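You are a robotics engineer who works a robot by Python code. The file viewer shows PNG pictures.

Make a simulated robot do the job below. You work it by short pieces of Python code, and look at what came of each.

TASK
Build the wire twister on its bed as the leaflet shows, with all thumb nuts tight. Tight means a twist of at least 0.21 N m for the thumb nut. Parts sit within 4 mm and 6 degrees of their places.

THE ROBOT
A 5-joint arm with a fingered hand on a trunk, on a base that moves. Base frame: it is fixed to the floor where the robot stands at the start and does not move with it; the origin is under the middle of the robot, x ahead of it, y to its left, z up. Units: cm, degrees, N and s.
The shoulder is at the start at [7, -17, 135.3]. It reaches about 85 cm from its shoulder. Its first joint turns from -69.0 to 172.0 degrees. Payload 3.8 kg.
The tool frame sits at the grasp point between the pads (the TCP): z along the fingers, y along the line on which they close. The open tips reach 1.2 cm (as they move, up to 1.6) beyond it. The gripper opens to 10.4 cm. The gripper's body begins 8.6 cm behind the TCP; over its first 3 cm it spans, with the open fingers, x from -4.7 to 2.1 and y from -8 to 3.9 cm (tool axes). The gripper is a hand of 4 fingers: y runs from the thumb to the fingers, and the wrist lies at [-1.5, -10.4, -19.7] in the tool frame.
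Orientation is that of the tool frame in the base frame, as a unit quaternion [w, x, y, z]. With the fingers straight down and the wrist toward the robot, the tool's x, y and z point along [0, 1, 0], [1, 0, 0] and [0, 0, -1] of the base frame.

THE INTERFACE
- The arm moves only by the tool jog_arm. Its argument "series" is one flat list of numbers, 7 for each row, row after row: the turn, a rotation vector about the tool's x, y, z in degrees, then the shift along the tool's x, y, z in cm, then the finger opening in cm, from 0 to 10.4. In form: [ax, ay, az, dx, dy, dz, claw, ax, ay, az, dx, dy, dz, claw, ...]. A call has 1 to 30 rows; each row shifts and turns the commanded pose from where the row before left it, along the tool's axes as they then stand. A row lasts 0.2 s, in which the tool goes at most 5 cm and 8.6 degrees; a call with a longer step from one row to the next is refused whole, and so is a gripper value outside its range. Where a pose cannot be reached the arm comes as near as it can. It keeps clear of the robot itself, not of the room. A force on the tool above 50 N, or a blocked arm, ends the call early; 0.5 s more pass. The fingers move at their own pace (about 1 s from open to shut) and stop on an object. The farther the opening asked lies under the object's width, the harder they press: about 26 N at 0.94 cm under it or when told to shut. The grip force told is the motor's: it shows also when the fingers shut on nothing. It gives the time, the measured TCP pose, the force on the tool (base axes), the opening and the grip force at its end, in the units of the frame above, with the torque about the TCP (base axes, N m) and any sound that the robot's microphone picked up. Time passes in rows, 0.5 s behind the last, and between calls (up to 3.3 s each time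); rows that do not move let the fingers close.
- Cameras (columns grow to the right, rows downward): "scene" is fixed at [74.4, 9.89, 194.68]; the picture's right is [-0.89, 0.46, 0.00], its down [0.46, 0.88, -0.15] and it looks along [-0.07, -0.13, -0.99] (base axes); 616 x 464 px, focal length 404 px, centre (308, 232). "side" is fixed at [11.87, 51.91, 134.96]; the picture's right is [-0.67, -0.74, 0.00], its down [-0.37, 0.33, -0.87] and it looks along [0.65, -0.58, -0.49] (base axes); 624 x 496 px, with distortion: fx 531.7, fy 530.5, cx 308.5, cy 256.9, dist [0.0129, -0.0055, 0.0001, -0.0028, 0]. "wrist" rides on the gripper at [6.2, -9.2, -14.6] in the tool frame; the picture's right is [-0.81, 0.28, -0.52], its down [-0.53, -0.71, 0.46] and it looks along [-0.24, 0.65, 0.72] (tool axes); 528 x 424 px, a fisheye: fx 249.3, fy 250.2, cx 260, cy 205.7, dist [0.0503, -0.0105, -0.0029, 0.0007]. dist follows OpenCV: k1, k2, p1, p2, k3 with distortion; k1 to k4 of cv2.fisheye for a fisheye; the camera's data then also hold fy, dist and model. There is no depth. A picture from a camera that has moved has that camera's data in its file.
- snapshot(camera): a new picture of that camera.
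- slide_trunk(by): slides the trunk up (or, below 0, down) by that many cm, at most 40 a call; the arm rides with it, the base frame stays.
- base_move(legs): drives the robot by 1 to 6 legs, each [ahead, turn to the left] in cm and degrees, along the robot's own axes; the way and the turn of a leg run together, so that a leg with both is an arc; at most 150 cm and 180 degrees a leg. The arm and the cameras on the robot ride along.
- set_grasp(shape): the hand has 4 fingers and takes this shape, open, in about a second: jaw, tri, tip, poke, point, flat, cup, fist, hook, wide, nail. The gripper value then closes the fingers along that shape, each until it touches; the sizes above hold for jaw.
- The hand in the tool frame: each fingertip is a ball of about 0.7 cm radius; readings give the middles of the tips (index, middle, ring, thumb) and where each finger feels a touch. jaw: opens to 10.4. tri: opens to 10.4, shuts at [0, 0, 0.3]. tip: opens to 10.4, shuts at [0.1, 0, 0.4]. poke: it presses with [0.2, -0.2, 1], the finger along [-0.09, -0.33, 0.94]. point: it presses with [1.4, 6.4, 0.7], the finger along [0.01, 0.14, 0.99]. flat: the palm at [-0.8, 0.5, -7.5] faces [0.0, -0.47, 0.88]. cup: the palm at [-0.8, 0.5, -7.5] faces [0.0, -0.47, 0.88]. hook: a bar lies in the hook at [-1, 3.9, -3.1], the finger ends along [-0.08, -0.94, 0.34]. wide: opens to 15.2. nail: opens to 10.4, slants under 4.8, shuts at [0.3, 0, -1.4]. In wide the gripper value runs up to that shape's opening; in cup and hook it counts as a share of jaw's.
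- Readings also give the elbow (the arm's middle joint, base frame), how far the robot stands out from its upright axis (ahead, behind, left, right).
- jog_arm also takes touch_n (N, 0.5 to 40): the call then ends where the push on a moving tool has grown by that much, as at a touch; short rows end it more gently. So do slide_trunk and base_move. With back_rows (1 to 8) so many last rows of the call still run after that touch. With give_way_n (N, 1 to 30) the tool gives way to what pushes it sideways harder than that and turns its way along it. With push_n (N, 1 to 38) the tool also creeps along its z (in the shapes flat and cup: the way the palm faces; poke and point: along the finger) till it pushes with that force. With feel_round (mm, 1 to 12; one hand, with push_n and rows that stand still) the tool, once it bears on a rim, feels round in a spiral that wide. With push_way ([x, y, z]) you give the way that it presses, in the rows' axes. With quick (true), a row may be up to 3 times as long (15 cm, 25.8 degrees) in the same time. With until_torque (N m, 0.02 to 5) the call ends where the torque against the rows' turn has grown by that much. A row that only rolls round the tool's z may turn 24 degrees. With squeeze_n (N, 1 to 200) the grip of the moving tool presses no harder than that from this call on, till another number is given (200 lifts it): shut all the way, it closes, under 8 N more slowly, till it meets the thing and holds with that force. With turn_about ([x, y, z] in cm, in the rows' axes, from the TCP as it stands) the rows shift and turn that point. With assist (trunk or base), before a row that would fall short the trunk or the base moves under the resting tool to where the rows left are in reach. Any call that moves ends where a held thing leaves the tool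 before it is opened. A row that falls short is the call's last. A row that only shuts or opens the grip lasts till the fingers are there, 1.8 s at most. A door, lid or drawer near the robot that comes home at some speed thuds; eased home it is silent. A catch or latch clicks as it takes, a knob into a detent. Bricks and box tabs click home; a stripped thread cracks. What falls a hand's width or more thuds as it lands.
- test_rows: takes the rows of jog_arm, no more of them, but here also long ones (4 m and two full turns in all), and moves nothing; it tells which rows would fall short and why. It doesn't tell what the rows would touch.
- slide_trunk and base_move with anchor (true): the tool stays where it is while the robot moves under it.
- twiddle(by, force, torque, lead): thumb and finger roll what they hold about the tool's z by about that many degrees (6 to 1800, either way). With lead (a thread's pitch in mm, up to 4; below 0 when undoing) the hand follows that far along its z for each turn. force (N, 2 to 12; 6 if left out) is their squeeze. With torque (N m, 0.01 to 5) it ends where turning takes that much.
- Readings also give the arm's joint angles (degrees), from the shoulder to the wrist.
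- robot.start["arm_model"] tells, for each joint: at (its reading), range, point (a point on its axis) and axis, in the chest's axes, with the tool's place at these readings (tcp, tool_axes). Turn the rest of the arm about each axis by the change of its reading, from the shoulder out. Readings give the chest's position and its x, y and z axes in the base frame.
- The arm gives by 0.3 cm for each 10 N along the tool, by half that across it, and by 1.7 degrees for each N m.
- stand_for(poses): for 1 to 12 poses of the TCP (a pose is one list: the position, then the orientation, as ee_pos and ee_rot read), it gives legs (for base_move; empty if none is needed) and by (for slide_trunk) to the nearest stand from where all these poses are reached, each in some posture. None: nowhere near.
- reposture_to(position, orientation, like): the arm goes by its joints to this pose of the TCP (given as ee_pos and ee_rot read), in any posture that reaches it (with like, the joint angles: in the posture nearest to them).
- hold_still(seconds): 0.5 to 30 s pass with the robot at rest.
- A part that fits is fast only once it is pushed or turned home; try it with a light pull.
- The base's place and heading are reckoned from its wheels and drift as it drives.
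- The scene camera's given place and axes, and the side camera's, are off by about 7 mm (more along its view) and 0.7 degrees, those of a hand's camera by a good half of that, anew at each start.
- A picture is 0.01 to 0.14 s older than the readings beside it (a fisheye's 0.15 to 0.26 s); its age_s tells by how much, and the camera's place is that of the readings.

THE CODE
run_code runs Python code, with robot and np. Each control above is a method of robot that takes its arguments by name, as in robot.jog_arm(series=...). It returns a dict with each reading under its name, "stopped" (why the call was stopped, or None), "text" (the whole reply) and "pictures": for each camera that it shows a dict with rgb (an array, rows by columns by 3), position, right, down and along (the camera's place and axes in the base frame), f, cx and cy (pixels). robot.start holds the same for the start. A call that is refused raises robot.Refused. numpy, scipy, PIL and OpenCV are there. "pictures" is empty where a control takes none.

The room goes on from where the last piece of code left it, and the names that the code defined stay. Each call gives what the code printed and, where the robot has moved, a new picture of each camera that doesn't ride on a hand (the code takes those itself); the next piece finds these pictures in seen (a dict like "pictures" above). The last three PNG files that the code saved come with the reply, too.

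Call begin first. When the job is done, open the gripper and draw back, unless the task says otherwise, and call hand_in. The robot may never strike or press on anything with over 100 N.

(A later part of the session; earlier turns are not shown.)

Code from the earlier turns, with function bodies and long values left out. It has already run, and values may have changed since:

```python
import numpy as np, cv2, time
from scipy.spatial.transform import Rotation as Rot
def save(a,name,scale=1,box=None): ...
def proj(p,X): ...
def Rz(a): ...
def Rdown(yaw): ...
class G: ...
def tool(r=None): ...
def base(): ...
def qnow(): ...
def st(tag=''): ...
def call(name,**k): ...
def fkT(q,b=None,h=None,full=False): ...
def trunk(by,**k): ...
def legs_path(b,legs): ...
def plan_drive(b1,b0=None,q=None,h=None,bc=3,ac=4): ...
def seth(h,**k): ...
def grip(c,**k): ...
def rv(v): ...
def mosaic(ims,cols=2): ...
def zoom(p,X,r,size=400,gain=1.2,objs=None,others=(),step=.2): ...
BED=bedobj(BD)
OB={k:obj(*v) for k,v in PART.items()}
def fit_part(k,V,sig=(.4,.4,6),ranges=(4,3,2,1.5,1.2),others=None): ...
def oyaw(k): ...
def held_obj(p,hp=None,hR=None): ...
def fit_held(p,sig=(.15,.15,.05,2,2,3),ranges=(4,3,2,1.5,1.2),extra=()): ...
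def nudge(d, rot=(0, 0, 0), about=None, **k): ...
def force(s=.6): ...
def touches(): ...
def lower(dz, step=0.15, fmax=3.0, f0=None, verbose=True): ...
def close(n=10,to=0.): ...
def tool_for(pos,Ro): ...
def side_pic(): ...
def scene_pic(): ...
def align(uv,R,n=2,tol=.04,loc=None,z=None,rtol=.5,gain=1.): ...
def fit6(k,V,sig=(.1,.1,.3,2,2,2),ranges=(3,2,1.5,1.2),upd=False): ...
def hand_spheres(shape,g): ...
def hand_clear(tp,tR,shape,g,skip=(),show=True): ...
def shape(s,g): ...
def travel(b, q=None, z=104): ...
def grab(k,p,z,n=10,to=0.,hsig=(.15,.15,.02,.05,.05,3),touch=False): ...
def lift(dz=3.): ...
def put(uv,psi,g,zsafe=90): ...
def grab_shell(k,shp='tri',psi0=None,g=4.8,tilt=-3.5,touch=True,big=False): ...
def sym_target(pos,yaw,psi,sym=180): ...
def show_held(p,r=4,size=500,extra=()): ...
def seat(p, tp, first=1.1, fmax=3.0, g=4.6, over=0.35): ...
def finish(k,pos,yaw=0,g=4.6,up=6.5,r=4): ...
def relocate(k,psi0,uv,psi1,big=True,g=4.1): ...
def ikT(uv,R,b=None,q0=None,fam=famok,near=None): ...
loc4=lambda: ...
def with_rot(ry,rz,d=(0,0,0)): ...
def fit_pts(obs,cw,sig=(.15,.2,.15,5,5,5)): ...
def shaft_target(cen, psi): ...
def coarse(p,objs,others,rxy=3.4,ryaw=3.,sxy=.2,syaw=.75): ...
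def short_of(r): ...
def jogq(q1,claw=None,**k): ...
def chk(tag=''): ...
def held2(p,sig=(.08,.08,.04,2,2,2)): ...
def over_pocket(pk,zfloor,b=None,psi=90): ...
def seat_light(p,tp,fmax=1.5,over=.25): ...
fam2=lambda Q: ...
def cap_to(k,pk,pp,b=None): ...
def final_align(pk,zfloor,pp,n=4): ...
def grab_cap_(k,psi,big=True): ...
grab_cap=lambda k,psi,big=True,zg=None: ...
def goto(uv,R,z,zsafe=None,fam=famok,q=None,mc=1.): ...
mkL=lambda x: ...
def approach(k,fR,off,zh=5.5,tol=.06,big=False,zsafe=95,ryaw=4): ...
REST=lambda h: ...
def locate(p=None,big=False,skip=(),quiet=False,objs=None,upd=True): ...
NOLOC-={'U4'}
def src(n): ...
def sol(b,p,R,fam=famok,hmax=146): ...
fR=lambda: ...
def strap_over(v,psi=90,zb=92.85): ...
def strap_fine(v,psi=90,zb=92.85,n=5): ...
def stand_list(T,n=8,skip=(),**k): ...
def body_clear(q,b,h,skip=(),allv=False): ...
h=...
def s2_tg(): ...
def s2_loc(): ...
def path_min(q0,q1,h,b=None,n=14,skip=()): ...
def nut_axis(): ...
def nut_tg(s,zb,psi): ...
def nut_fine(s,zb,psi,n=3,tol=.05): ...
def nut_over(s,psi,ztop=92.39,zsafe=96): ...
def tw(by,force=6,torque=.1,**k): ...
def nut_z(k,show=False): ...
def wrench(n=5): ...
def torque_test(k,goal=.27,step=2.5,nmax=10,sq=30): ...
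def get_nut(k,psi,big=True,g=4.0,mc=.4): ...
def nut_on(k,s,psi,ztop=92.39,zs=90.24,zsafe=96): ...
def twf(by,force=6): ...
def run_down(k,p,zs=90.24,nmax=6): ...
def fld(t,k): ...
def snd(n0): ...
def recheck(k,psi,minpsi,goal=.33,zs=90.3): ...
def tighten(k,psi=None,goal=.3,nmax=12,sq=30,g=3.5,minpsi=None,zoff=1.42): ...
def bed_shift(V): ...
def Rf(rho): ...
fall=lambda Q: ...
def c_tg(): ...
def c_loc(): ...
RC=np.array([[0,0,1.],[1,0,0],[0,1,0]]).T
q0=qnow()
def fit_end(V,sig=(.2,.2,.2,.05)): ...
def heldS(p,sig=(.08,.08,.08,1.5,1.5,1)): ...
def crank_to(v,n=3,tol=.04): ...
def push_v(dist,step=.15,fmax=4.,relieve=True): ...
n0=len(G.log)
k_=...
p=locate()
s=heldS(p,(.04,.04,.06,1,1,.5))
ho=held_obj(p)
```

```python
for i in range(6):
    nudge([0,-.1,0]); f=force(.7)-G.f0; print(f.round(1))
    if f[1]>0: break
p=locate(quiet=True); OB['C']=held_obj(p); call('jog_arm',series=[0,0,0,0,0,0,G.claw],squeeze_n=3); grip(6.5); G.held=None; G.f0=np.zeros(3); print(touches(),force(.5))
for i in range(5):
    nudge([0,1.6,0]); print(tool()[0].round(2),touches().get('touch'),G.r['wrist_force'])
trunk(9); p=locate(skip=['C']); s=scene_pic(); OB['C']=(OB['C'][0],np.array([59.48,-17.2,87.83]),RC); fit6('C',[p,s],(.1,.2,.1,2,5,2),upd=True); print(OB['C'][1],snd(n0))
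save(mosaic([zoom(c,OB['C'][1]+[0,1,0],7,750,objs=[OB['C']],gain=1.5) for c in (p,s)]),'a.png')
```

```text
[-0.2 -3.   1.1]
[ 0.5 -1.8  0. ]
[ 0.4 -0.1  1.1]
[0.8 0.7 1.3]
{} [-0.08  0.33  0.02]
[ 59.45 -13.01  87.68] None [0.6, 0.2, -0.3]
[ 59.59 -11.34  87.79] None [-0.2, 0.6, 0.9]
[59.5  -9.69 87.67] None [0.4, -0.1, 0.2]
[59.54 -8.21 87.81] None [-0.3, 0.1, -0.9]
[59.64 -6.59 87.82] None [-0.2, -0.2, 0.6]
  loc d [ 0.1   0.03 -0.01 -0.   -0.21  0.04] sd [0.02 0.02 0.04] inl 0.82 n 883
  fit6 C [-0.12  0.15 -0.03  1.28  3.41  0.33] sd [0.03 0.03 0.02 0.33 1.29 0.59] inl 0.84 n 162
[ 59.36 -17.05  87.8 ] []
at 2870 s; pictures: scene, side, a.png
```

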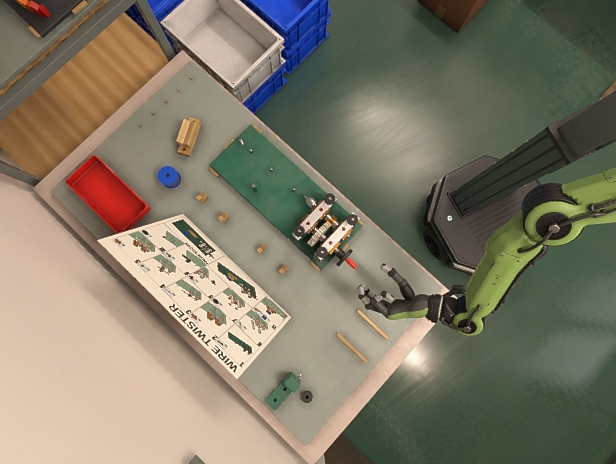

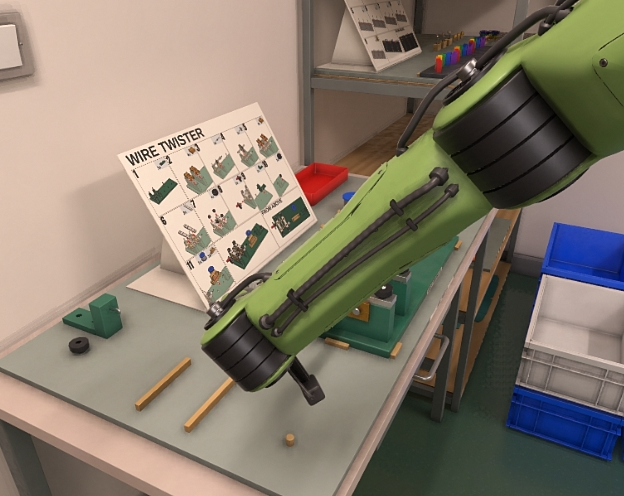

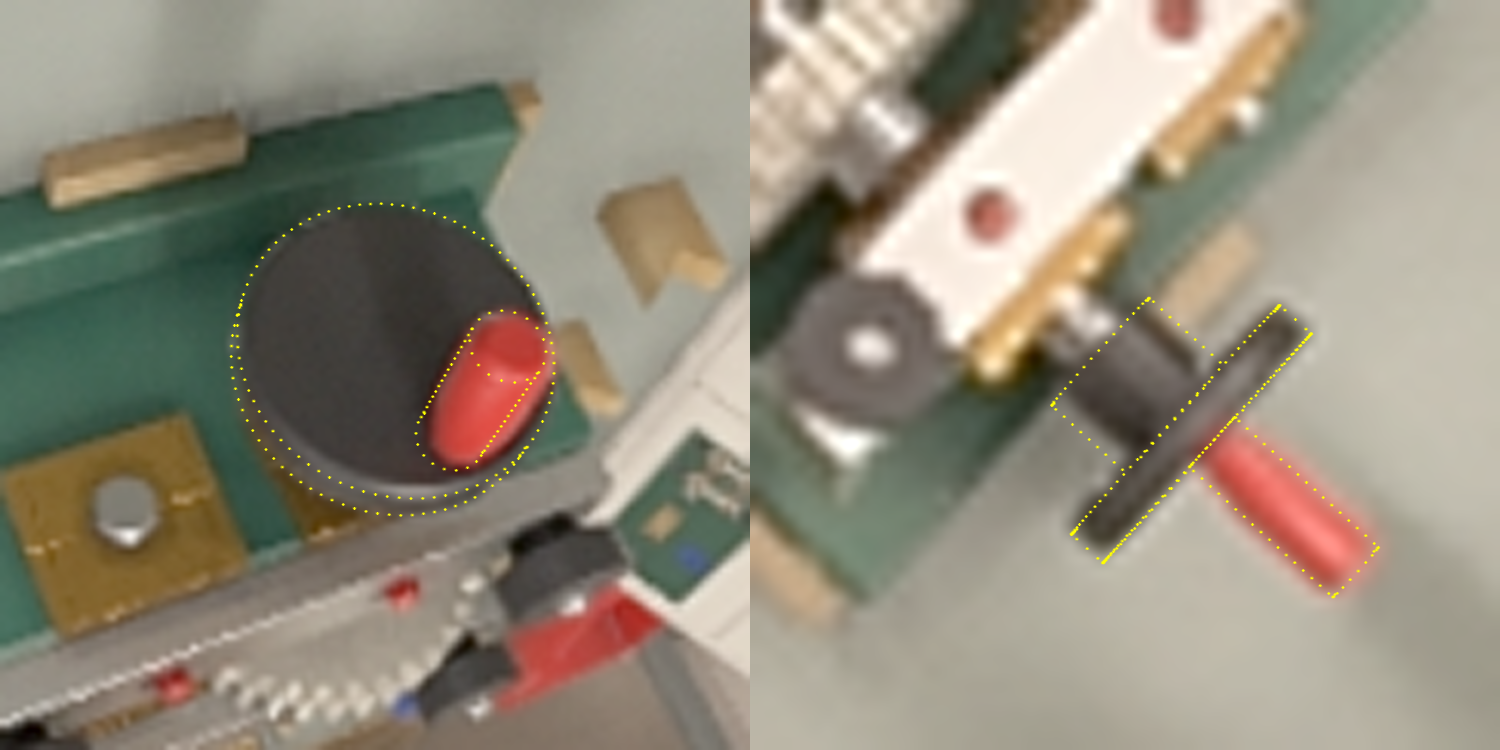

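```python
NOLOC.add('C'); print(OB['T']); shape('tri',4.6)
TT=np.array([54.52,-54.67,82.88]); RT_=Rz(-90)
for lean in (0,15,25,35,45):
    R=rv([0,-lean,0])@Rdown(90); tp=OB['T'][1]+[-3.0,0,4.9]-.35*R[:,2]; print(lean,end=''); hand_clear(tp,R,'tri',4.6,['T']); 
for lean in (25,35):
    R=rv([0,-lean,0])@Rdown(90); off=np.array([-3.0,0,4.9])-.35*R[:,2]
    print('pick',lean); stand_list([(OB['T'][1]+off,R)],3,skip=['table','T'],hmax=135)
    print('place',lean); stand_list([(TT+RT_@off,RT_@R)],3,skip=['table','T'],hmax=135,fam=fall)
print('place upright'); stand_list([(TT+RT_@[-3,0,5.2],Rdown(0))],3,skip=['table','T'],hmax=135)
```

```text
([('b', (np.float64(-4.1873885944949585), np.float64(-1.7149740605913206), 0), (np.float64(-1.8163724004069925), np.float64(1.7149740605913206), np.float64(6.215880751792878))), ('b', (np.float64(-1.8163724004069925), np.float64(-1.7149740605913206), 0), (np.float64(5.711648456192603), np.float64(1.7149740605913206), np.float64(1.1236059558701654))), ('o', (0, 0, np.float64(1.1246059558701653)), (0, 0, np.float64(2.1236059558701657)), np.float64(0.4109273033978766)), ('o', (np.float64(3.7278158553925986), 0, np.float64(1.1246059558701653)), (np.float64(3.7278158553925986), 0, np.float64(2.1236059558701657)), np.float64(0.4109273033978766))], array([94.97, -2.98, 81.45]), array([[ 1.,  0.,  0.],
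       [-0.,  1.,  0.],
       [ 0.,  0.,  1.]]))
0  clear [('leaf', -3.08), ('N4', 2.76), ('leafstand', 8.28)]
15  clear [('leaf', 0.79), ('N4', 2.65), ('leafstand', 8.28)]
25  clear [('N4', 2.52), ('leaf', 2.77), ('leafstand', 8.28)]
35  clear [('N4', 2.4), ('leaf', 4.31), ('leafstand', 8.28)]
45  clear [('N4', 2.29), ('leaf', 5.41), ('leafstand', 8.26)]
pick 25
[11. -6. 70.] base clear 8.4 [([-46, 84, 48, 36, 53], 124, 19, '1.9 leaf')]
[  8. -18.  70.] base clear 16.7 [([-48, 102, 48, 35, 71], 113, 17, '1.9 leaf')]
[11. -3. 50.] base clear 7.9 [([-44, 113, 61, 37, 67], 109, 22, '1.9 leaf')]
place 25
[ 2. 15. 30.] base clear 15.5 [([-53, 75, 40, 12, 84], 130, 13, '4.2 bed')]
[11. 21. 20.] base clear 7.4 [([-49, 76, 40, 18, 76], 129, 14, '4.2 bed')]
[11.  0. 10.] base clear 8.0 [([-52, 87, 98, -34, 79], 132, 14, '4.2 bed')]
pick 35
[ 8.  0. 70.] base clear 9.2 [([-39, 77, 37, 40, 39], 124, 13, '3.1 N4')]
[ 8. 12. 50.] base clear 9.0 [([-41, 98, 44, 48, 47], 110, 17, '3.1 N4')]
[  5. -12.  70.] base clear 16.5 [([-43, 93, 46, 31, 56], 115, 18, '3.1 N4')]
place 35
[ 2. 18. 30.] base clear 16.1 [([-49, 74, 39, 4, 75], 129, 14, '3.6 bed')]
[11. 24. 20.] base clear 8.5 [([-44, 74, 38, 10, 65], 129, 13, '3.6 bed')]
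[  2. -15.  30.] base clear 20.9 [([-39, 65, 105, -65, 62], 134, 26, '3.6 bed')]
place upright
[-4.  0. 40.] base clear 21.7 [([-51, 70, 38, 28, 102], 134, 13, '4.4 bed')]
[ 5. 12. 20.] base clear 11.2 [([-54, 86, 39, 39, 102], 125, 12, '4.4 bed')]
[-13.  -9.  50.] base clear 32.6 [([-54, 72, 38, 23, 113], 133, 11, '4.4 bed')]
at 2871 s; pictures: scene, side
```

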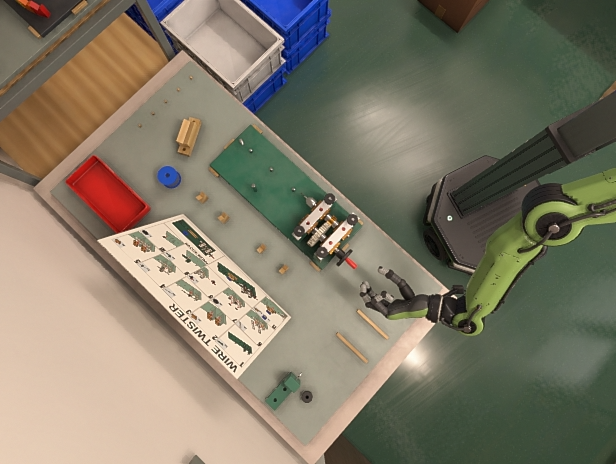

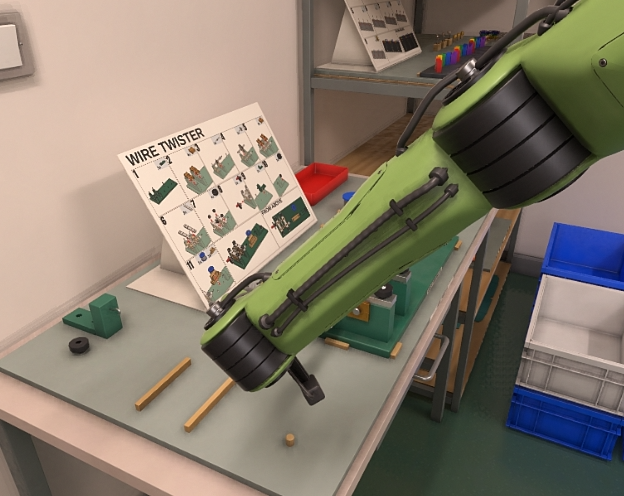

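```python
seth(148.4); q1=np.array([-51,85,88,-3,88.]); print(path_min(qnow(),q1,148.4),fkT(q1)[0]); jogq(q1); chk()
LEAN=30; RLT=rv([0,-LEAN,0])@Rdown(90); offT=np.array([-2.95,0,4.9])-.35*RLT[:,2]
for b in [(8,-4,62),(8,-8,65),(6,-2,60)]: s_=sol(b,OB['T'][1]+offT,RLT); print(b,s_,body_clear(s_[0],np.array(b,float),s_[1],['T','table'],True))
travel((8,-6,63),z=101); p=locate(big=True); st()
```

```text
(10.890849401446793, 'C') [ 56.8   35.15 102.42]
(8, -4, 62) (array([-44.28,  95.35,  50.73,  35.23,  55.41]), np.float64(116.94205781022502), np.float64(21.43977065594355)) [('N4', 2.5), ('leaf', 2.5), ('stand', 10.6), ('wall', 11.5)]
(8, -8, 65) (array([-44.62,  94.87,  51.91,  31.89,  57.04]), np.float64(117.69205781022502), np.float64(21.37761307058456)) [('N4', 2.5), ('leaf', 2.5), ('stand', 10.6), ('wall', 11.5)]
(6, -2, 60) (array([-44.31, 100.64,  43.11,  44.27,  59.31]), np.float64(111.07926484147502), np.float64(16.86508754362987)) [('N4', 2.5), ('leaf', 2.5), ('stand', 10.6), ('wall', 11.5)]
  drove to [ 8.3 -6.4 63.8]
  loc d [-0.11  0.34 -0.02  0.06 -0.02  0.03] sd [0.03 0.04 0.08] inl 0.91 n 287
 p [ 72.92   1.15 102.46] yaw 58.7 tilt [2.5 0.6] base [ 8.2 -6.1 63.9] h 148.2 q [-51  85  88  -3  88] F [-0.1  0.  -0.1] M [-0.01  0.02  0.02] gap 4.63 grip 0.0 {'mean force': [-0.32, 0.13, 0.07]}
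at 2885 s; pictures: scene, side
```

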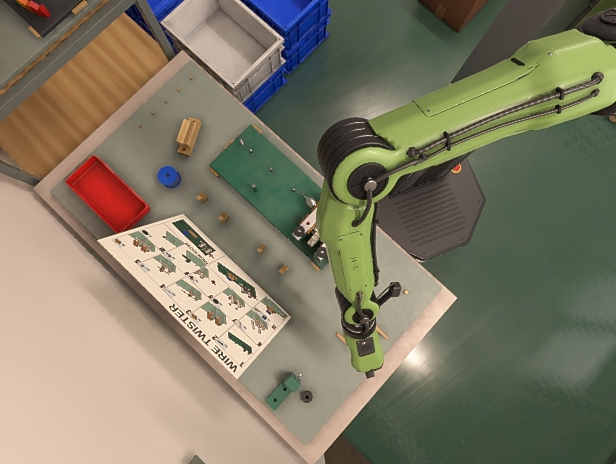

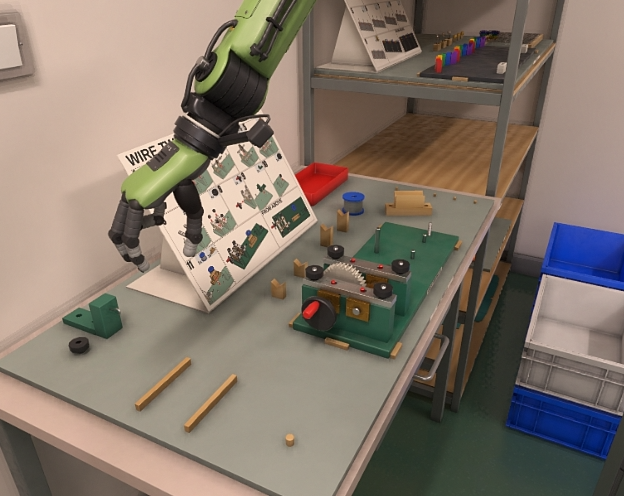

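```python
tp=OB['T'][1]+offT; print(goto(tp+[-2,1,0],RLT,94,zsafe=97,mc=2)); p=locate(big=True,skip=['T']); d=side_pic(); s=scene_pic(); st()
fit_part('T',[p,d,s],sig=(.3,.3,2),ranges=(3,2,1.5,1.2)); print(OB['T'][1],oyaw('T'))
save(mosaic([zoom(c,OB['T'][1]+[0,0,3],7,600,objs=[OB['T']],gain=1.6) for c in (p,d,s)],3),'a.png')
```

```text
(5.336936595751411, 'T')
  loc d [ 0.07  0.09 -0.07 -0.06  0.13 -0.18] sd [0.02 0.02 0.11] inl 0.73 n 156
 p [89.83 -1.78 94.21] yaw 89.9 tilt [28.5 -0.1] base [ 8.3 -5.9 63.7] h 128.4 q [-44  92  58  26  54] F [-0.6  0.5 -1.5] M [ 0.   -0.02 -0.04] gap 4.63 grip 0.1 {'mean force': [0.06, -0.21, -0.06]}
[94.95 -2.95 81.45] -0.12541817831616114
at 2891 s; pictures: scene, side, a.png
```

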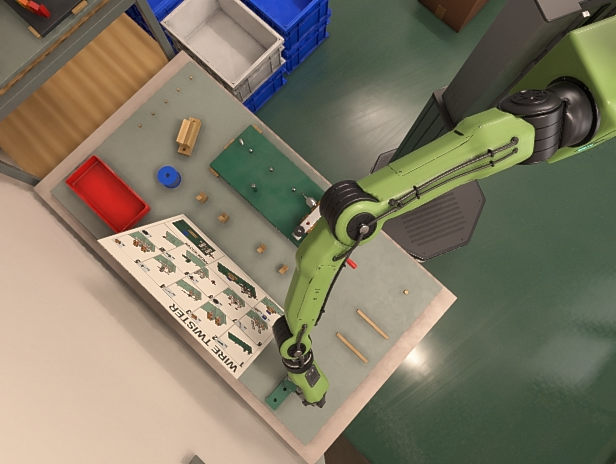

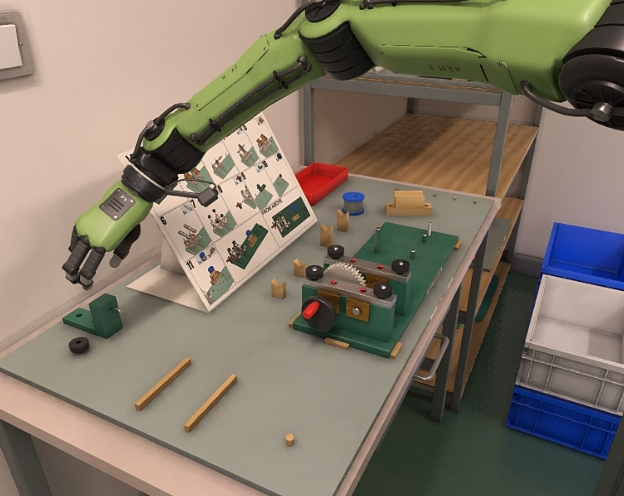

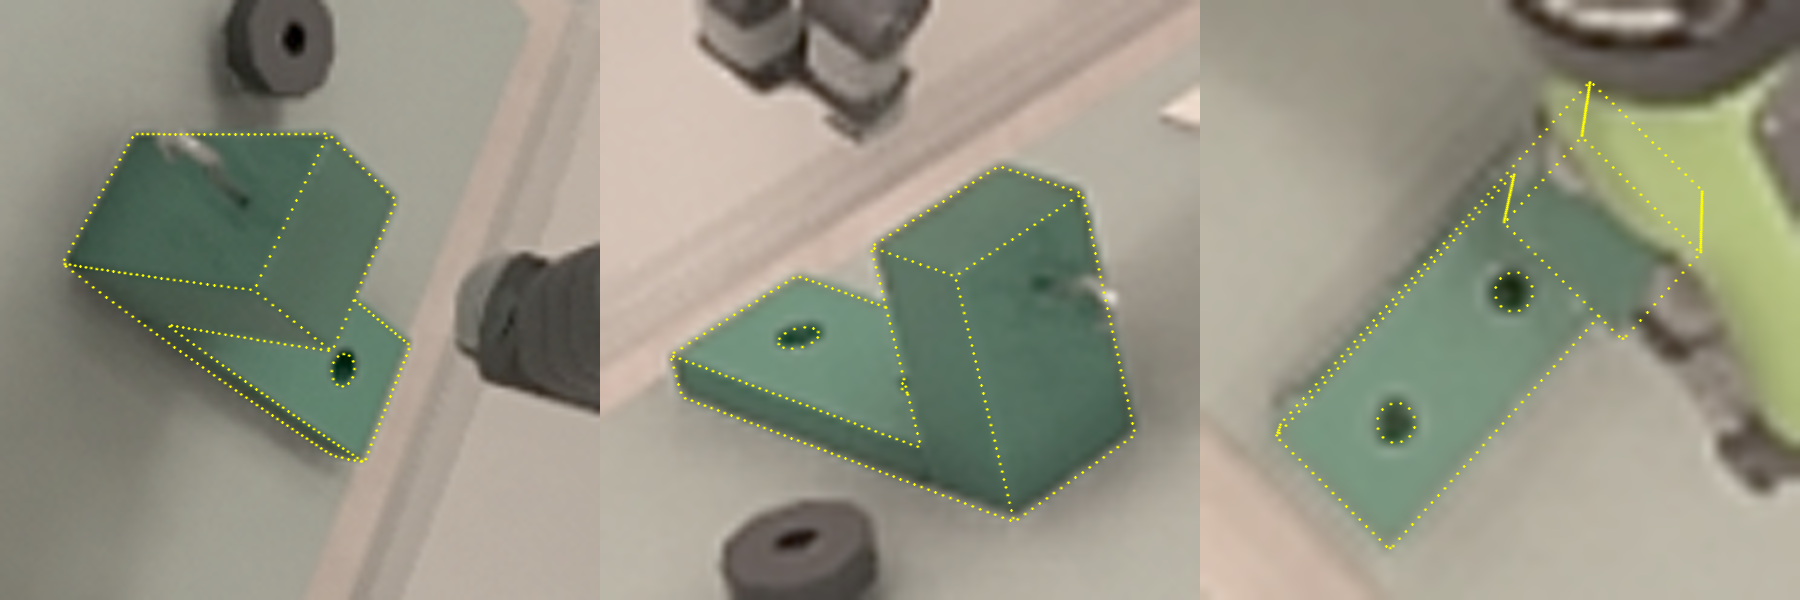

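```python
tp=OB['T'][1]+offT+RLT@[0,.1,0]; p=align(tp,RLT,3,tol=.1); trunk(90-p['tool'][0][2],touch_n=3); p=align(tp,RLT,4,tol=.05); hand_clear(tp,RLT,'tri',4.6)
G.f0=np.zeros(3); p1=grab('T',p,tp[2],18,hsig=(.1,.1,.1,1,1,1)); trunk(.6); f=force(1.5); print(f,G.r['torque'],touches()); trunk(1.5); G.f0=force(1.5); print(G.f0,G.r['torque'])
p=locate(quiet=True); held2(p,(.1,.1,.1,2,3,2)); ho=held_obj(p); print(ho[1],Rot.from_matrix(ho[2]).as_rotvec(degrees=True)); show_held(p,7,650)
```

```text
align (2.11 -0.97) (-0.00 -0.07) rot [ 0.24 -0.08 -0.03] z 94.10 inl 0.87
  align (-0.02 -0.03) rot [ 0.16 -0.13  0.11] z 89.97 inl 0.90
  clear [('T', 0.47), ('N4', 2.41), ('leaf', 3.61)]
  lower 0.15:-0.2 0.30:0.5 0.45:0.4 0.60:0.4 f [ 0.1 -0.3  0.4] z 86.71
  closed gap 3.0 grip 17.8 F [ 0.2 -0.2 -0.2] {'touch': [[0.87, 1.8, 0.4], [-0.83, 1.83, 0.49], None, [-0.06, -1.76, 0.33]]} [[0.9, 2.19, 0.42], [-0.89, 2.25, 0.38], [-2.52, -0.45, -6.58], [-0.05, -2.24, 0.33]]
  held d [ 0.05 -0.03 -0.04  0.5   0.73 -0.16] sd [0.02 0.02 0.06 0.2  0.22 0.24] inl 0.94 n 125
  in hand [-0.02 -0.13  6.14] [-0.3 30.7  0.1]
[-0.03  0.26 -2.21] [-0.04, 0.03, -0.01] {'touch': [[0.92, 1.78, 0.43], [-0.9, 1.84, 0.46], None, [0.02, -1.8, 0.34]]}
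[ 0.13  0.17 -2.3 ] [-0.01, 0.01, 0.01]
  held d [ 0.31 -0.06 -0.02  0.3   2.12  1.82] sd [0.01 0.02 0.02 0.23 0.18 0.27] inl 0.93 n 158
[94.62 -3.02 83.29] [ 0.17  2.97 -1.81]
at 2913 s; pictures: scene, side, a.png
```

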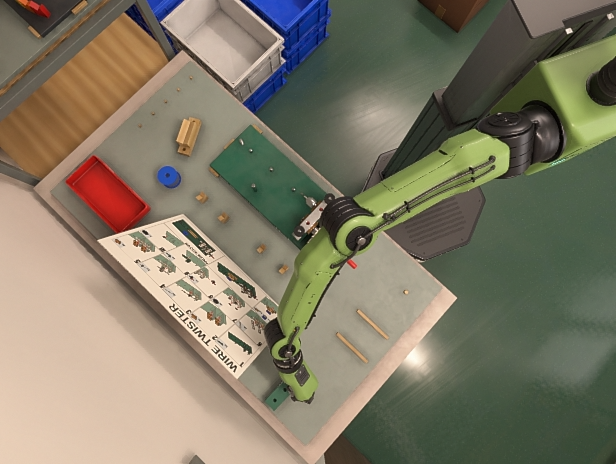

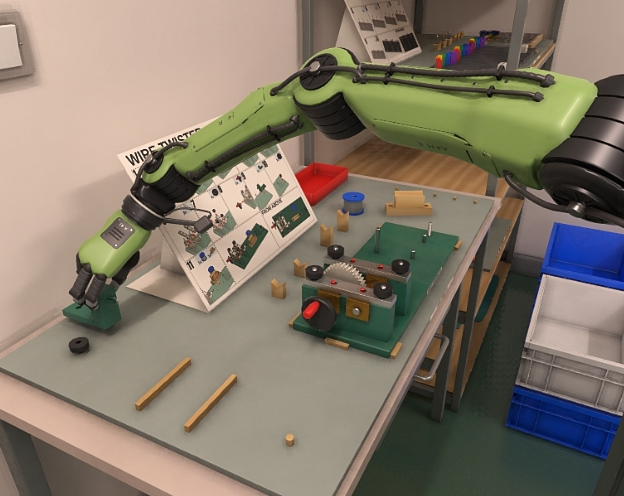

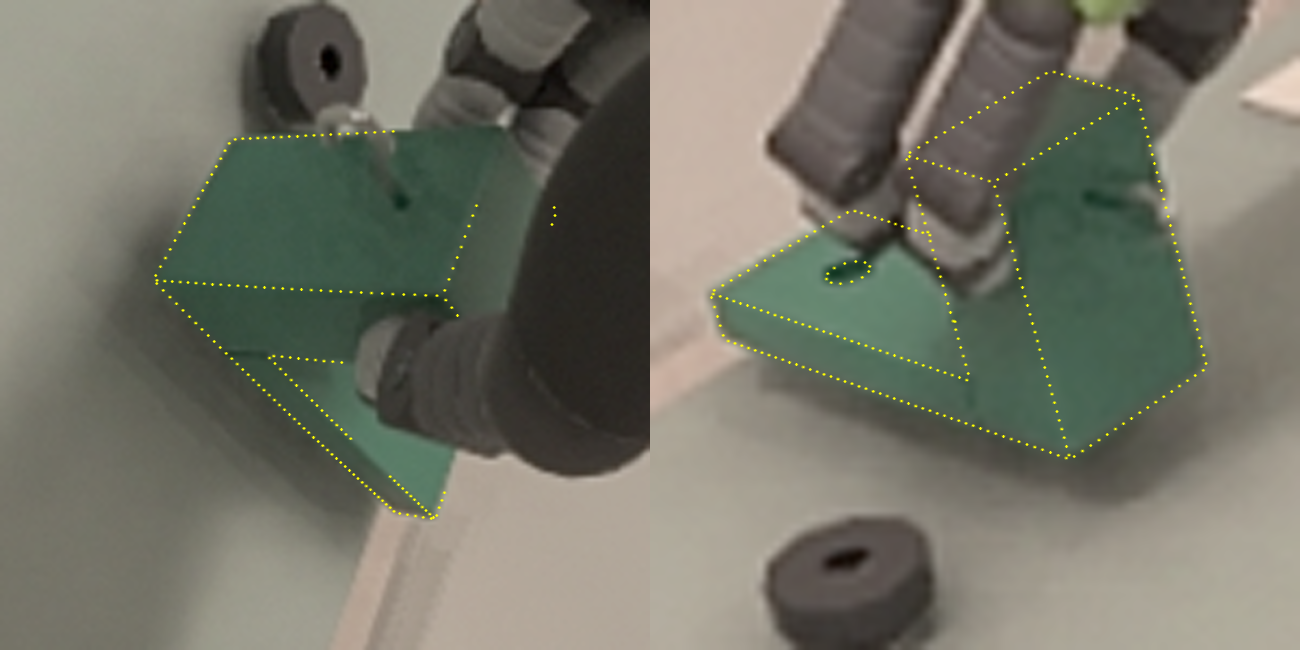

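```python
close(26)
for i in range(3):
    call('hold_still',seconds=5); p=locate(quiet=True); held2(p,(.1,.1,.1,2,3,2)); ho=held_obj(p); print(G.r['time_s'],ho[1],Rot.from_matrix(ho[2]).as_rotvec(degrees=True),touches())
```

```text
closed gap 2.75 grip 26.0 F [ 0.1  0.1 -2.2] {'touch': [[0.75, 1.73, 0.4], [-0.78, 1.7, 0.37], None, [0.13, -1.95, 0.31]]} [[0.74, 2.13, 0.43], [-0.77, 2.09, 0.4], [-2.51, -0.37, -6.66], [0.03, -2.37, 0.27]]
  held d [-0.15  0.03 -0.   -0.62 -0.66 -1.78] sd [0.01 0.02 0.02 0.23 0.18 0.26] inl 0.92 n 163
2919.7 [94.75 -2.99 83.37] [-0.21  2.3   0.05] {'touch': [[0.79, 1.75, 0.41], [-0.78, 1.75, 0.41], None, [-0.06, -1.87, 0.27]]}
  held d [-0.    0.    0.01 -0.01 -0.09  0.01] sd [0.01 0.02 0.02 0.25 0.19 0.27] inl 0.93 n 164
2925.2 [94.75 -2.99 83.37] [-0.19  2.22  0.03] {'touch': [[0.75, 1.64, 0.36], [-0.82, 1.77, 0.45], None, [-0.01, -1.87, 0.31]]}
  held d [ 0.04 -0.   -0.02  0.17  0.1   1.02] sd [0.01 0.02 0.02 0.22 0.18 0.25] inl 0.94 n 165
2930.7 [94.71 -2.99 83.36] [ 0.18  2.33 -0.94] {'touch': [[0.78, 1.68, 0.42], [-0.8, 1.64, 0.44], None, [0.08, -1.85, 0.35]]}
at 2931 s; pictures: scene, side
```

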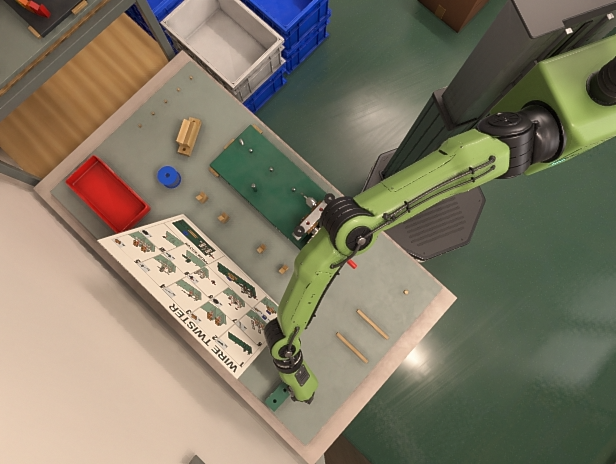

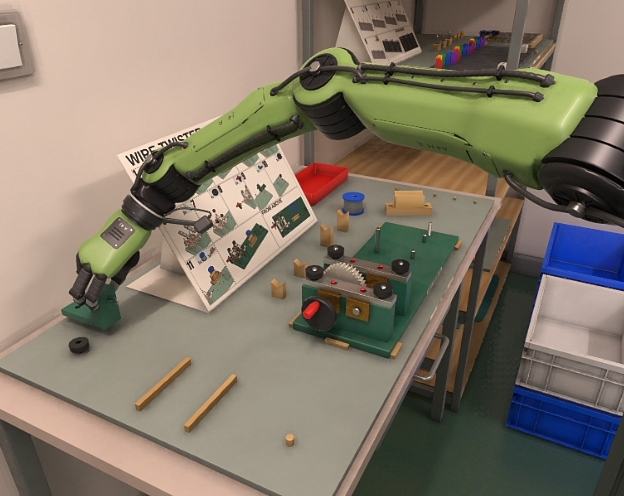

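```python
trunk(3); print(body_clear(qnow(),base(),G.r['chest position'][2]+12,allv=True)); trunk(12); st()
tpT,tRT=tool_for(TT,RT_); bs=stand_list([(tpT,tRT)],5,skip=['table','bed'],hmax=130,fam=fall)
```

```text
[('wall', 4.7), ('leaf', 8.1), ('N4', 15.6), ('table', 16.6)]
 p [ 91.94  -2.73 103.64] yaw 89.8 tilt [28.4 -0.1] base [ 8.2 -5.8 63.6] h 134.8 q [-44  95  52  33  56] F [ 0.2 -0.4 -2.1] M [ 0.04  0.02 -0.01] gap 2.44 grip 25.7 {'touch': [[0.91, 1.68, 0.42], [-0.93, 1.79, 0.46], None, [0.01, -1.94, 0.34]]}
[  8. -24.  30.] base clear 15.9 [([-42, 66, 128, -85, 65], 129, 15, '10.0 N5')]
[  8. -15.  10.] base clear 13.6 [([-16, 45, 118, -75, 22], 129, 23, '10.0 N5')]
[ -4. -27.  30.] base clear 27.9 [([-10, 47, 108, -83, 34], 129, 29, '10.0 N5')]
[-10. -36.  40.] base clear 29.6 [([-3, 47, 101, -88, 35], 128, 22, '10.0 N5')]
[ -4. -15.  10.] base clear 25.4 [([10, 34, 98, -75, 2], 127, 33, '10.0 N5')]
at 2933 s; pictures: scene, side
```

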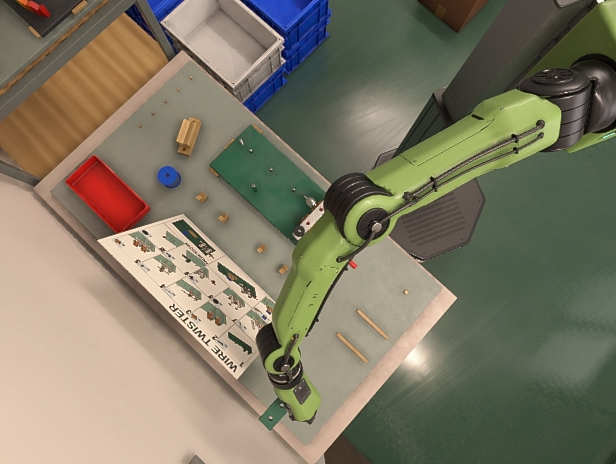

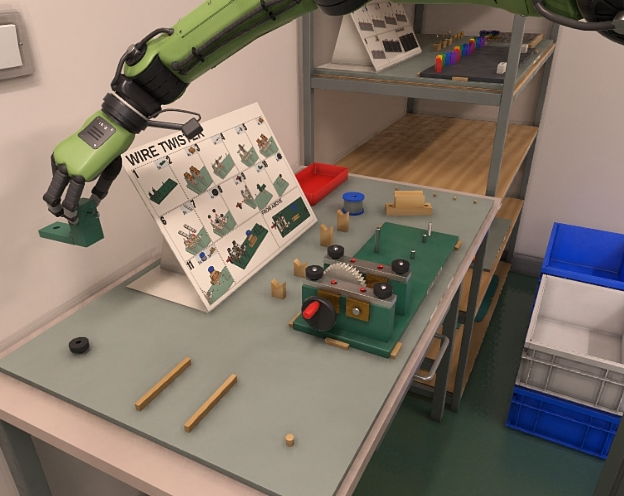

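```python
bT=np.array([-4,-26,30.]); qT,hT,mT=sol(bT,tpT,tRT,fall); print(qT,hT)
q0=qnow(); h=147.; print([(fkT(q0+(qT-q0)*t,base(),h)[0].round().tolist(),round(float(np.degrees(np.arccos((fkT(q0+(qT-q0)*t)[1]@G.hR)[2,2])))),'%.1f %s'%body_clear(q0+(qT-q0)*t,base(),h)) for t in np.linspace(0,1,9)])
def travel2(b,mc=4.):
    legs=plan_drive(b); P=legs_path(base(),legs); c=min(body_clear(qnow(),x,G.r['chest position'][2]) for x in P); print('  legs',np.round(legs,1).tolist(),c)
    assert c[0]>mc; call('base_move',legs=legs); chk('drive'); print('  drove to',base().round(1))
assert path_min(q0,qT,h)[0]>3.5
seth(h); jogq(qT); chk(); st(); travel2(bT); p=locate(big=True); held2(p,(.1,.1,.1,2,3,2)); st(); show_held(p,9,650)
```

```text
[-11.54  47.7  106.01 -79.67  34.63] 130.99947059891008
code186:2: RuntimeWarning: invalid value encountered in arccos
  q0=qnow(); h=147.; print([(fkT(q0+(qT-q0)*t,base(),h)[0].round().tolist(),round(float(np.degrees(np.arccos((fkT(q0+(qT-q0)*t)[1]@G.hR)[2,2])))),'%.1f %s'%body_clear(q0+(qT-q0)*t,base(),h)) for t in np.linspace(0,1,9)])
Traceback (most recent call last):
  File "code186", line 2, in <module>
    q0=qnow(); h=147.; print([(fkT(q0+(qT-q0)*t,base(),h)[0].round().tolist(),round(float(np.degrees(np.arccos((fkT(q0+(qT-q0)*t)[1]@G.hR)[2,2])))),'%.1f %s'%body_clear(q0+(qT-q0)*t,base(),h)) for t in np.linspace(0,1,9)])
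                                                                              ~~~~~^^^^^^^^^^^^^^^^^^^^^^^^^^^^^^^^^^^^^^^^^^^^^^^^^^^^^^^^^^^^^^^^
ValueError: cannot convert float NaN to integer
at 2933 s; pictures: none, as the robot has not moved
```

```python
q0=qnow(); h=147.; print([(fkT(q0+(qT-q0)*t,base(),h)[0].round().tolist(),round(float(np.degrees(np.arccos(min(1,(fkT(q0+(qT-q0)*t)[1]@G.hR)[2,2]))))),'%.1f %s'%body_clear(q0+(qT-q0)*t,base(),h)) for t in np.linspace(0,1,9)])
def travel2(b,mc=4.):
    legs=plan_drive(b); P=legs_path(base(),legs); c=min(body_clear(qnow(),x,G.r['chest position'][2]) for x in P); print('  legs',np.round(legs,1).tolist(),c)
    assert c[0]>mc; call('base_move',legs=legs); chk('drive'); print('  drove to',base().round(1))
assert path_min(q0,qT,h)[0]>3.5
seth(h); jogq(qT); chk(); st(); travel2(bT); p=locate(big=True); held2(p,(.1,.1,.1,2,3,2)); st(); show_held(p,9,650)
```

```text
[([92.0, -3.0, 116.0], 2, '4.5 wall'), ([92.0, -3.0, 113.0], 3, '4.0 wall'), ([91.0, -3.0, 110.0], 7, '4.6 wall'), ([89.0, -3.0, 108.0], 9, '6.2 wall'), ([87.0, -2.0, 106.0], 10, '7.1 leaf'), ([84.0, -0.0, 104.0], 9, '7.6 leaf'), ([80.0, 2.0, 104.0], 7, '9.3 leaf'), ([76.0, 3.0, 104.0], 4, '12.8 leaf'), ([71.0, 5.0, 104.0], 0, '16.4 R1')]
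 p [ 71.11   5.66 104.35] yaw 34.5 tilt [ 16.8 -25.2] base [ 8.1 -5.8 63.6] h 147.3 q [-11  47 105 -79  34] F [ 0.3  0.  -3.9] M [ 0.05  0.02 -0.02] gap 2.46 grip 26.2 {'touch': [[0.93, 1.69, 0.35], [-0.98, 1.73, 0.36], None, [0.04, -1.92, 0.31]]}
  legs [[0.0, -4.5], [-23.5, 0.0], [0.0, -29.1]] (6.553039542221626, 'bed')
  drove to [ -3.9 -26.   30.6]
  loc d [ 0.37 -0.25 -0.01 -0.15  0.16 -0.43] sd [0.02 0.03 0.04] inl 0.85 n 660
  held d [ 0.21 -0.06  0.08  0.17  2.22 -1.37] sd [0.02 0.02 0.04 0.2  0.18 0.23] inl 0.95 n 204
 p [ 55.7  -51.03 104.22] yaw 1.1 tilt [  0.3 -30.2] base [ -3.4 -25.8  30.2] h 147.3 q [-11  47 105 -79  34] F [ 0.1  0.5 -2.4] M [ 0.09  0.   -0.02] gap 2.46 grip 25.9 {'mean force': [-0.03, -0.26, -2.04], 'touch': [[0.94, 1.67, 0.4], [-0.86, 1.62, 0.37], None, [-0.05, -1.81, 0.23]]}
at 2944 s; pictures: scene, side, a.png
```

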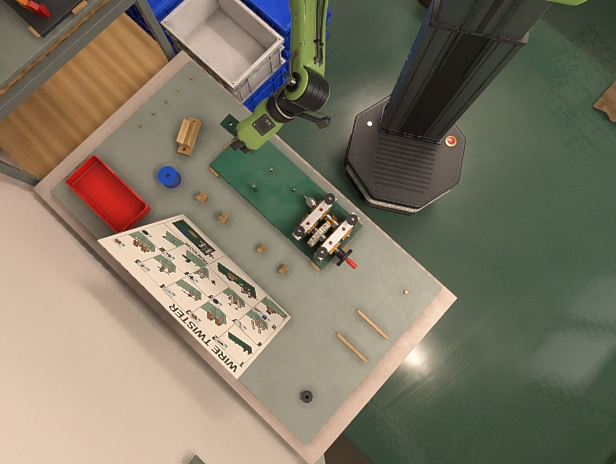

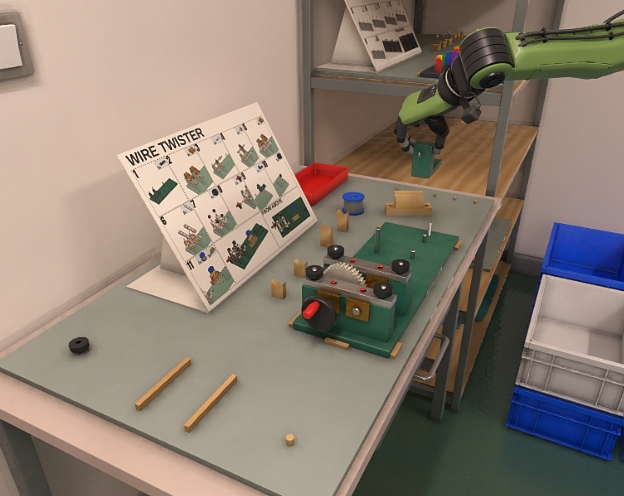

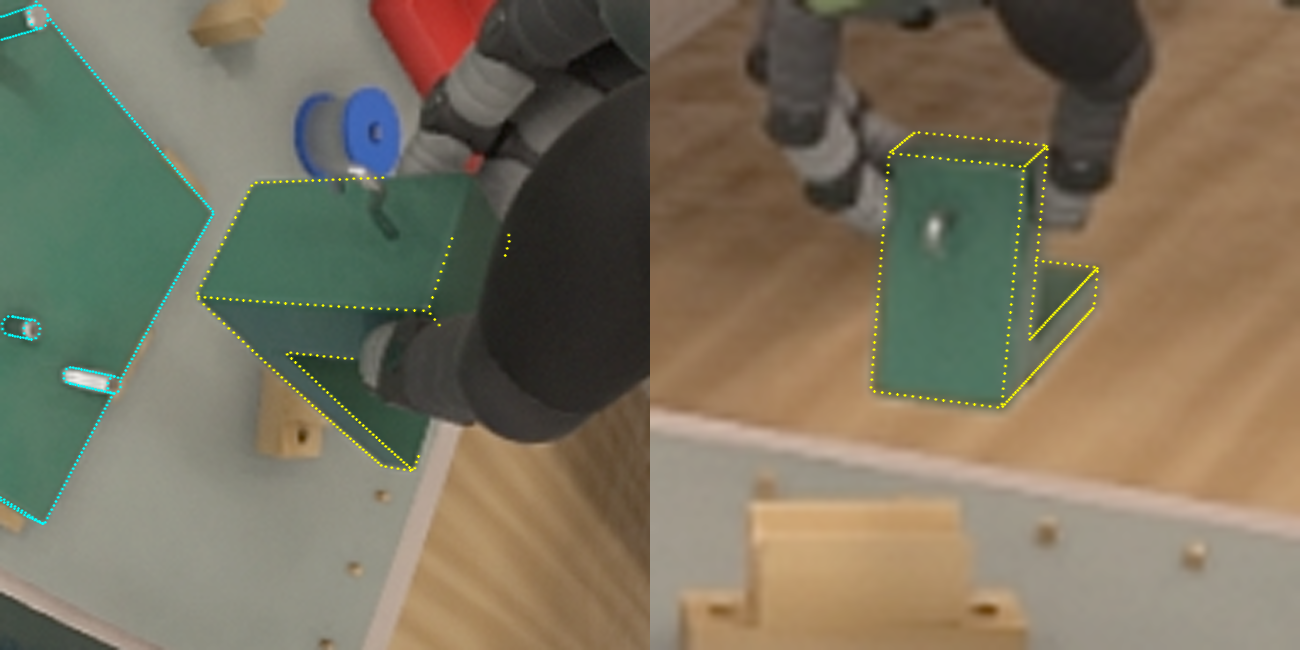

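```python
def masked(d,p,k=1.1):
    d=dict(d,tool=p['tool']); S=hand_spheres(G.r['shape'] if G.r['shape'] in('tip','tri','jaw') else 'jaw',max(G.r['finger_gap'],0)); X=S[:,:3]@p['tool'][1].T+p['tool'][0]; m=np.zeros(d['rgb'].shape[:2],np.uint8)
    for (u,v),x,r in zip(proj(d,X),X,S[:,3]): cv2.circle(m,(int(round(u)),int(round(v))),int(r*k*d['f']/np.linalg.norm(x-d['position']))+1,1,-1)
    d['mask']=m; return d
def held3(p,sig):
    V=[masked(side_pic(),p),masked(scene_pic(),p)]; fit_held(p,sig,ranges=(2,1.5,1.2),extra=V); return V
def place_fine(pos,Ro,holes,n=4,tol=.05,sig=(.05,.05,.05,.7,.7,.7)):
    for i in range(n):
        p=locate(quiet=True); V=held3(p,sig); ho=held_obj(p); e=np.array([ho[1]+ho[2]@h_-(pos+Ro@h_) for h_ in np.array(holes,float)]); r=Rot.from_matrix(ho[2]@Ro.T).as_rotvec(degrees=True); print('  holes off',e.round(2).tolist(),'rot',r.round(1))
        if (np.abs(e[:,:2]).max()<tol and np.abs(r).max()<1.) or i==n-1: return p,V
        tp,tR=tool_for(pos,Ro); p=align(tp,tR,4,tol=.035,z=tp[2],rtol=.35,gain=.8)
tp,tR=tool_for(TT+[0,0,6],RT_); p=align(tp,tR,2,tol=.1); trunk(tp[2]-p['tool'][0][2],touch_n=3); chk()
p=locate(); V=held3(p,(.08,.08,.08,1,1,1)); tp,tR=tool_for(TT+[0,0,3.55],RT_); p=align(tp,tR,2,tol=.08); trunk(tp[2]-p['tool'][0][2],touch_n=3); chk()
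p,V=place_fine(TT+[0,0,3.55],RT_,[(0,0,0),(3.68,0,0)]); ho=held_obj(p)
save(mosaic([zoom(c,ho[1]+[0,0,0],6.5,600,objs=[ho,BED],gain=1.6) for c in [p]+V],3),'a.png')
```

```text
align (-0.98 -0.58) (0.08 0.11) (0.09 0.01) rot [-0.03  0.07 -0.37] z 104.39 inl 0.90
  loc d [-0.03  0.04  0.14  0.06 -0.08 -0.02] sd [0.02 0.02 0.05] inl 0.76 n 272
  held d [-0.01  0.02  0.05  0.06 -0.21  0.42] sd [0.02 0.02 0.05 0.2  0.2  0.24] inl 0.91 n 203
  align (0.08 -0.03) rot [ 0.2   0.29 -0.01] z 94.30 inl 0.76
  held d [-0.04  0.    0.   -0.04 -0.04 -0.31] sd [0.02 0.02 0.04 0.2  0.19 0.23] inl 0.92 n 197
  holes off [[-0.03, -0.01, 0.01], [-0.0, -0.01, 0.03]] rot [-0.2 -0.1  0.5]
at 2961 s; pictures: scene, side, a.png
```

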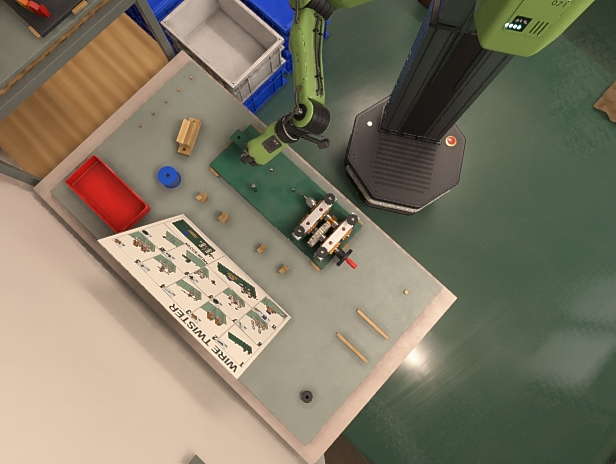

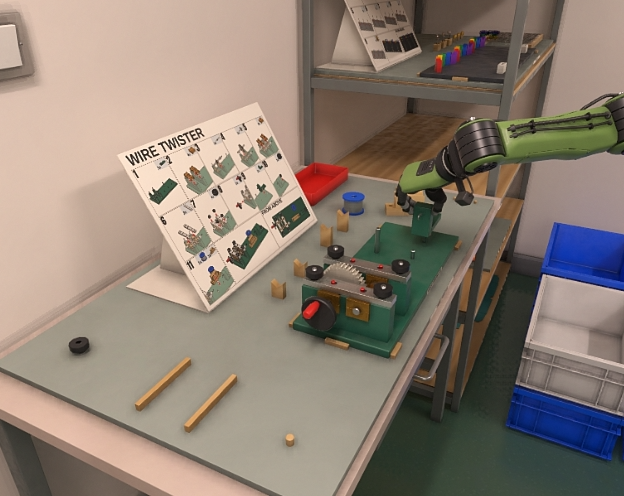

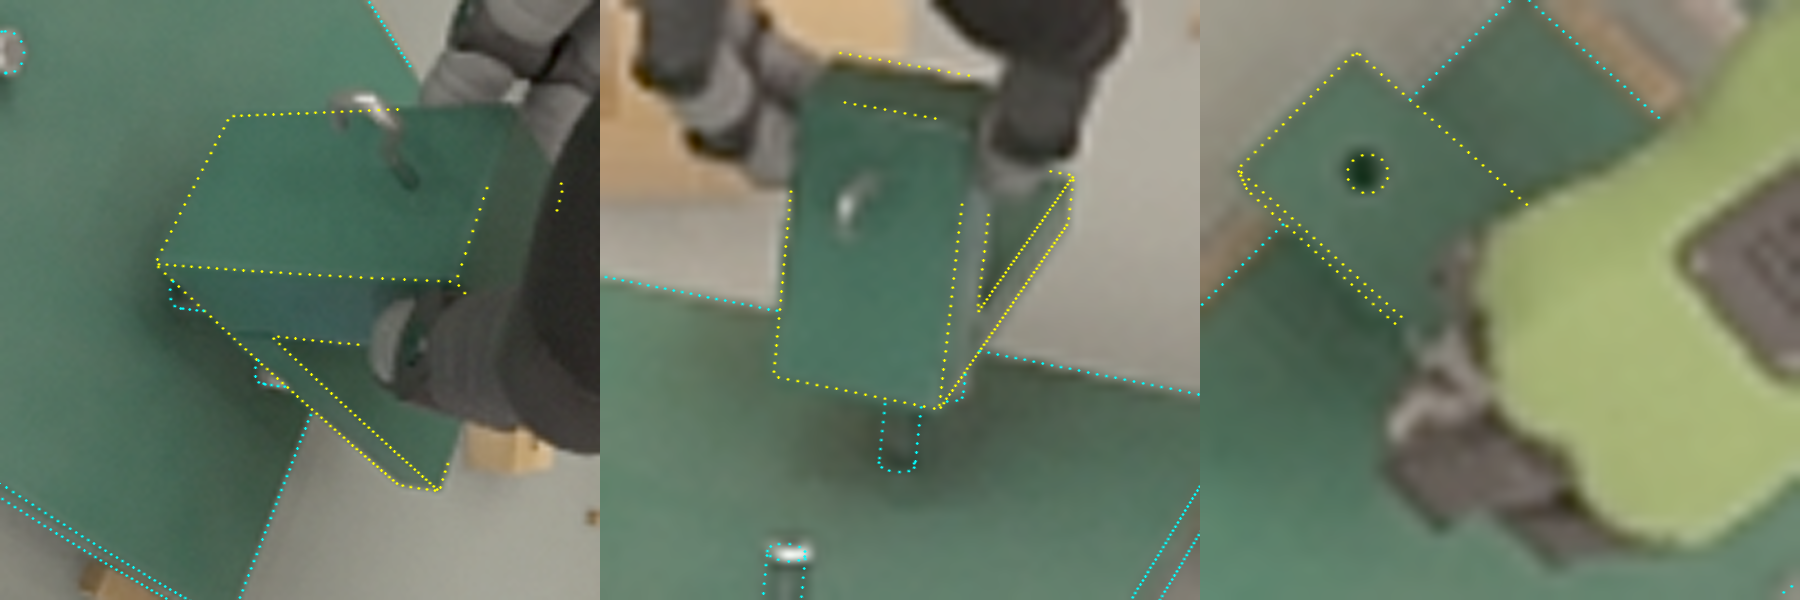

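```python
G.f0=force(2.); print(G.f0); n0=len(G.log); d,f=lower(3.85,.15,1.8,f0=G.f0); p=locate(quiet=True); V=held3(p,(.08,.08,.08,1,1.5,1)); ho=held_obj(p); print(d,ho[1]-TT,Rot.from_matrix(ho[2]@RT_.T).as_rotvec(degrees=True),snd(n0))
save(mosaic([zoom(c,ho[1]+[0,0,1],6.5,600,objs=[ho,BED],gain=1.6) for c in [p]+V],3),'a.png')
```

```text
[ 0.2  -0.02 -2.08]
  lower 0.15:-0.2 0.30:0.2 0.45:0.6 0.60:1.0 0.75:1.5 0.90:1.8 f [0.  0.8 1.8] z 90.83
  held d [-0.23 -0.02  0.12  0.22 -2.85  0.  ] sd [0.03 0.02 0.05 0.29 0.27 0.31] inl 0.85 n 168
0.9 [-0.18 -0.29  2.94] [-3.14 -0.11  0.37] []
at 2970 s; pictures: scene, side, a.png
```

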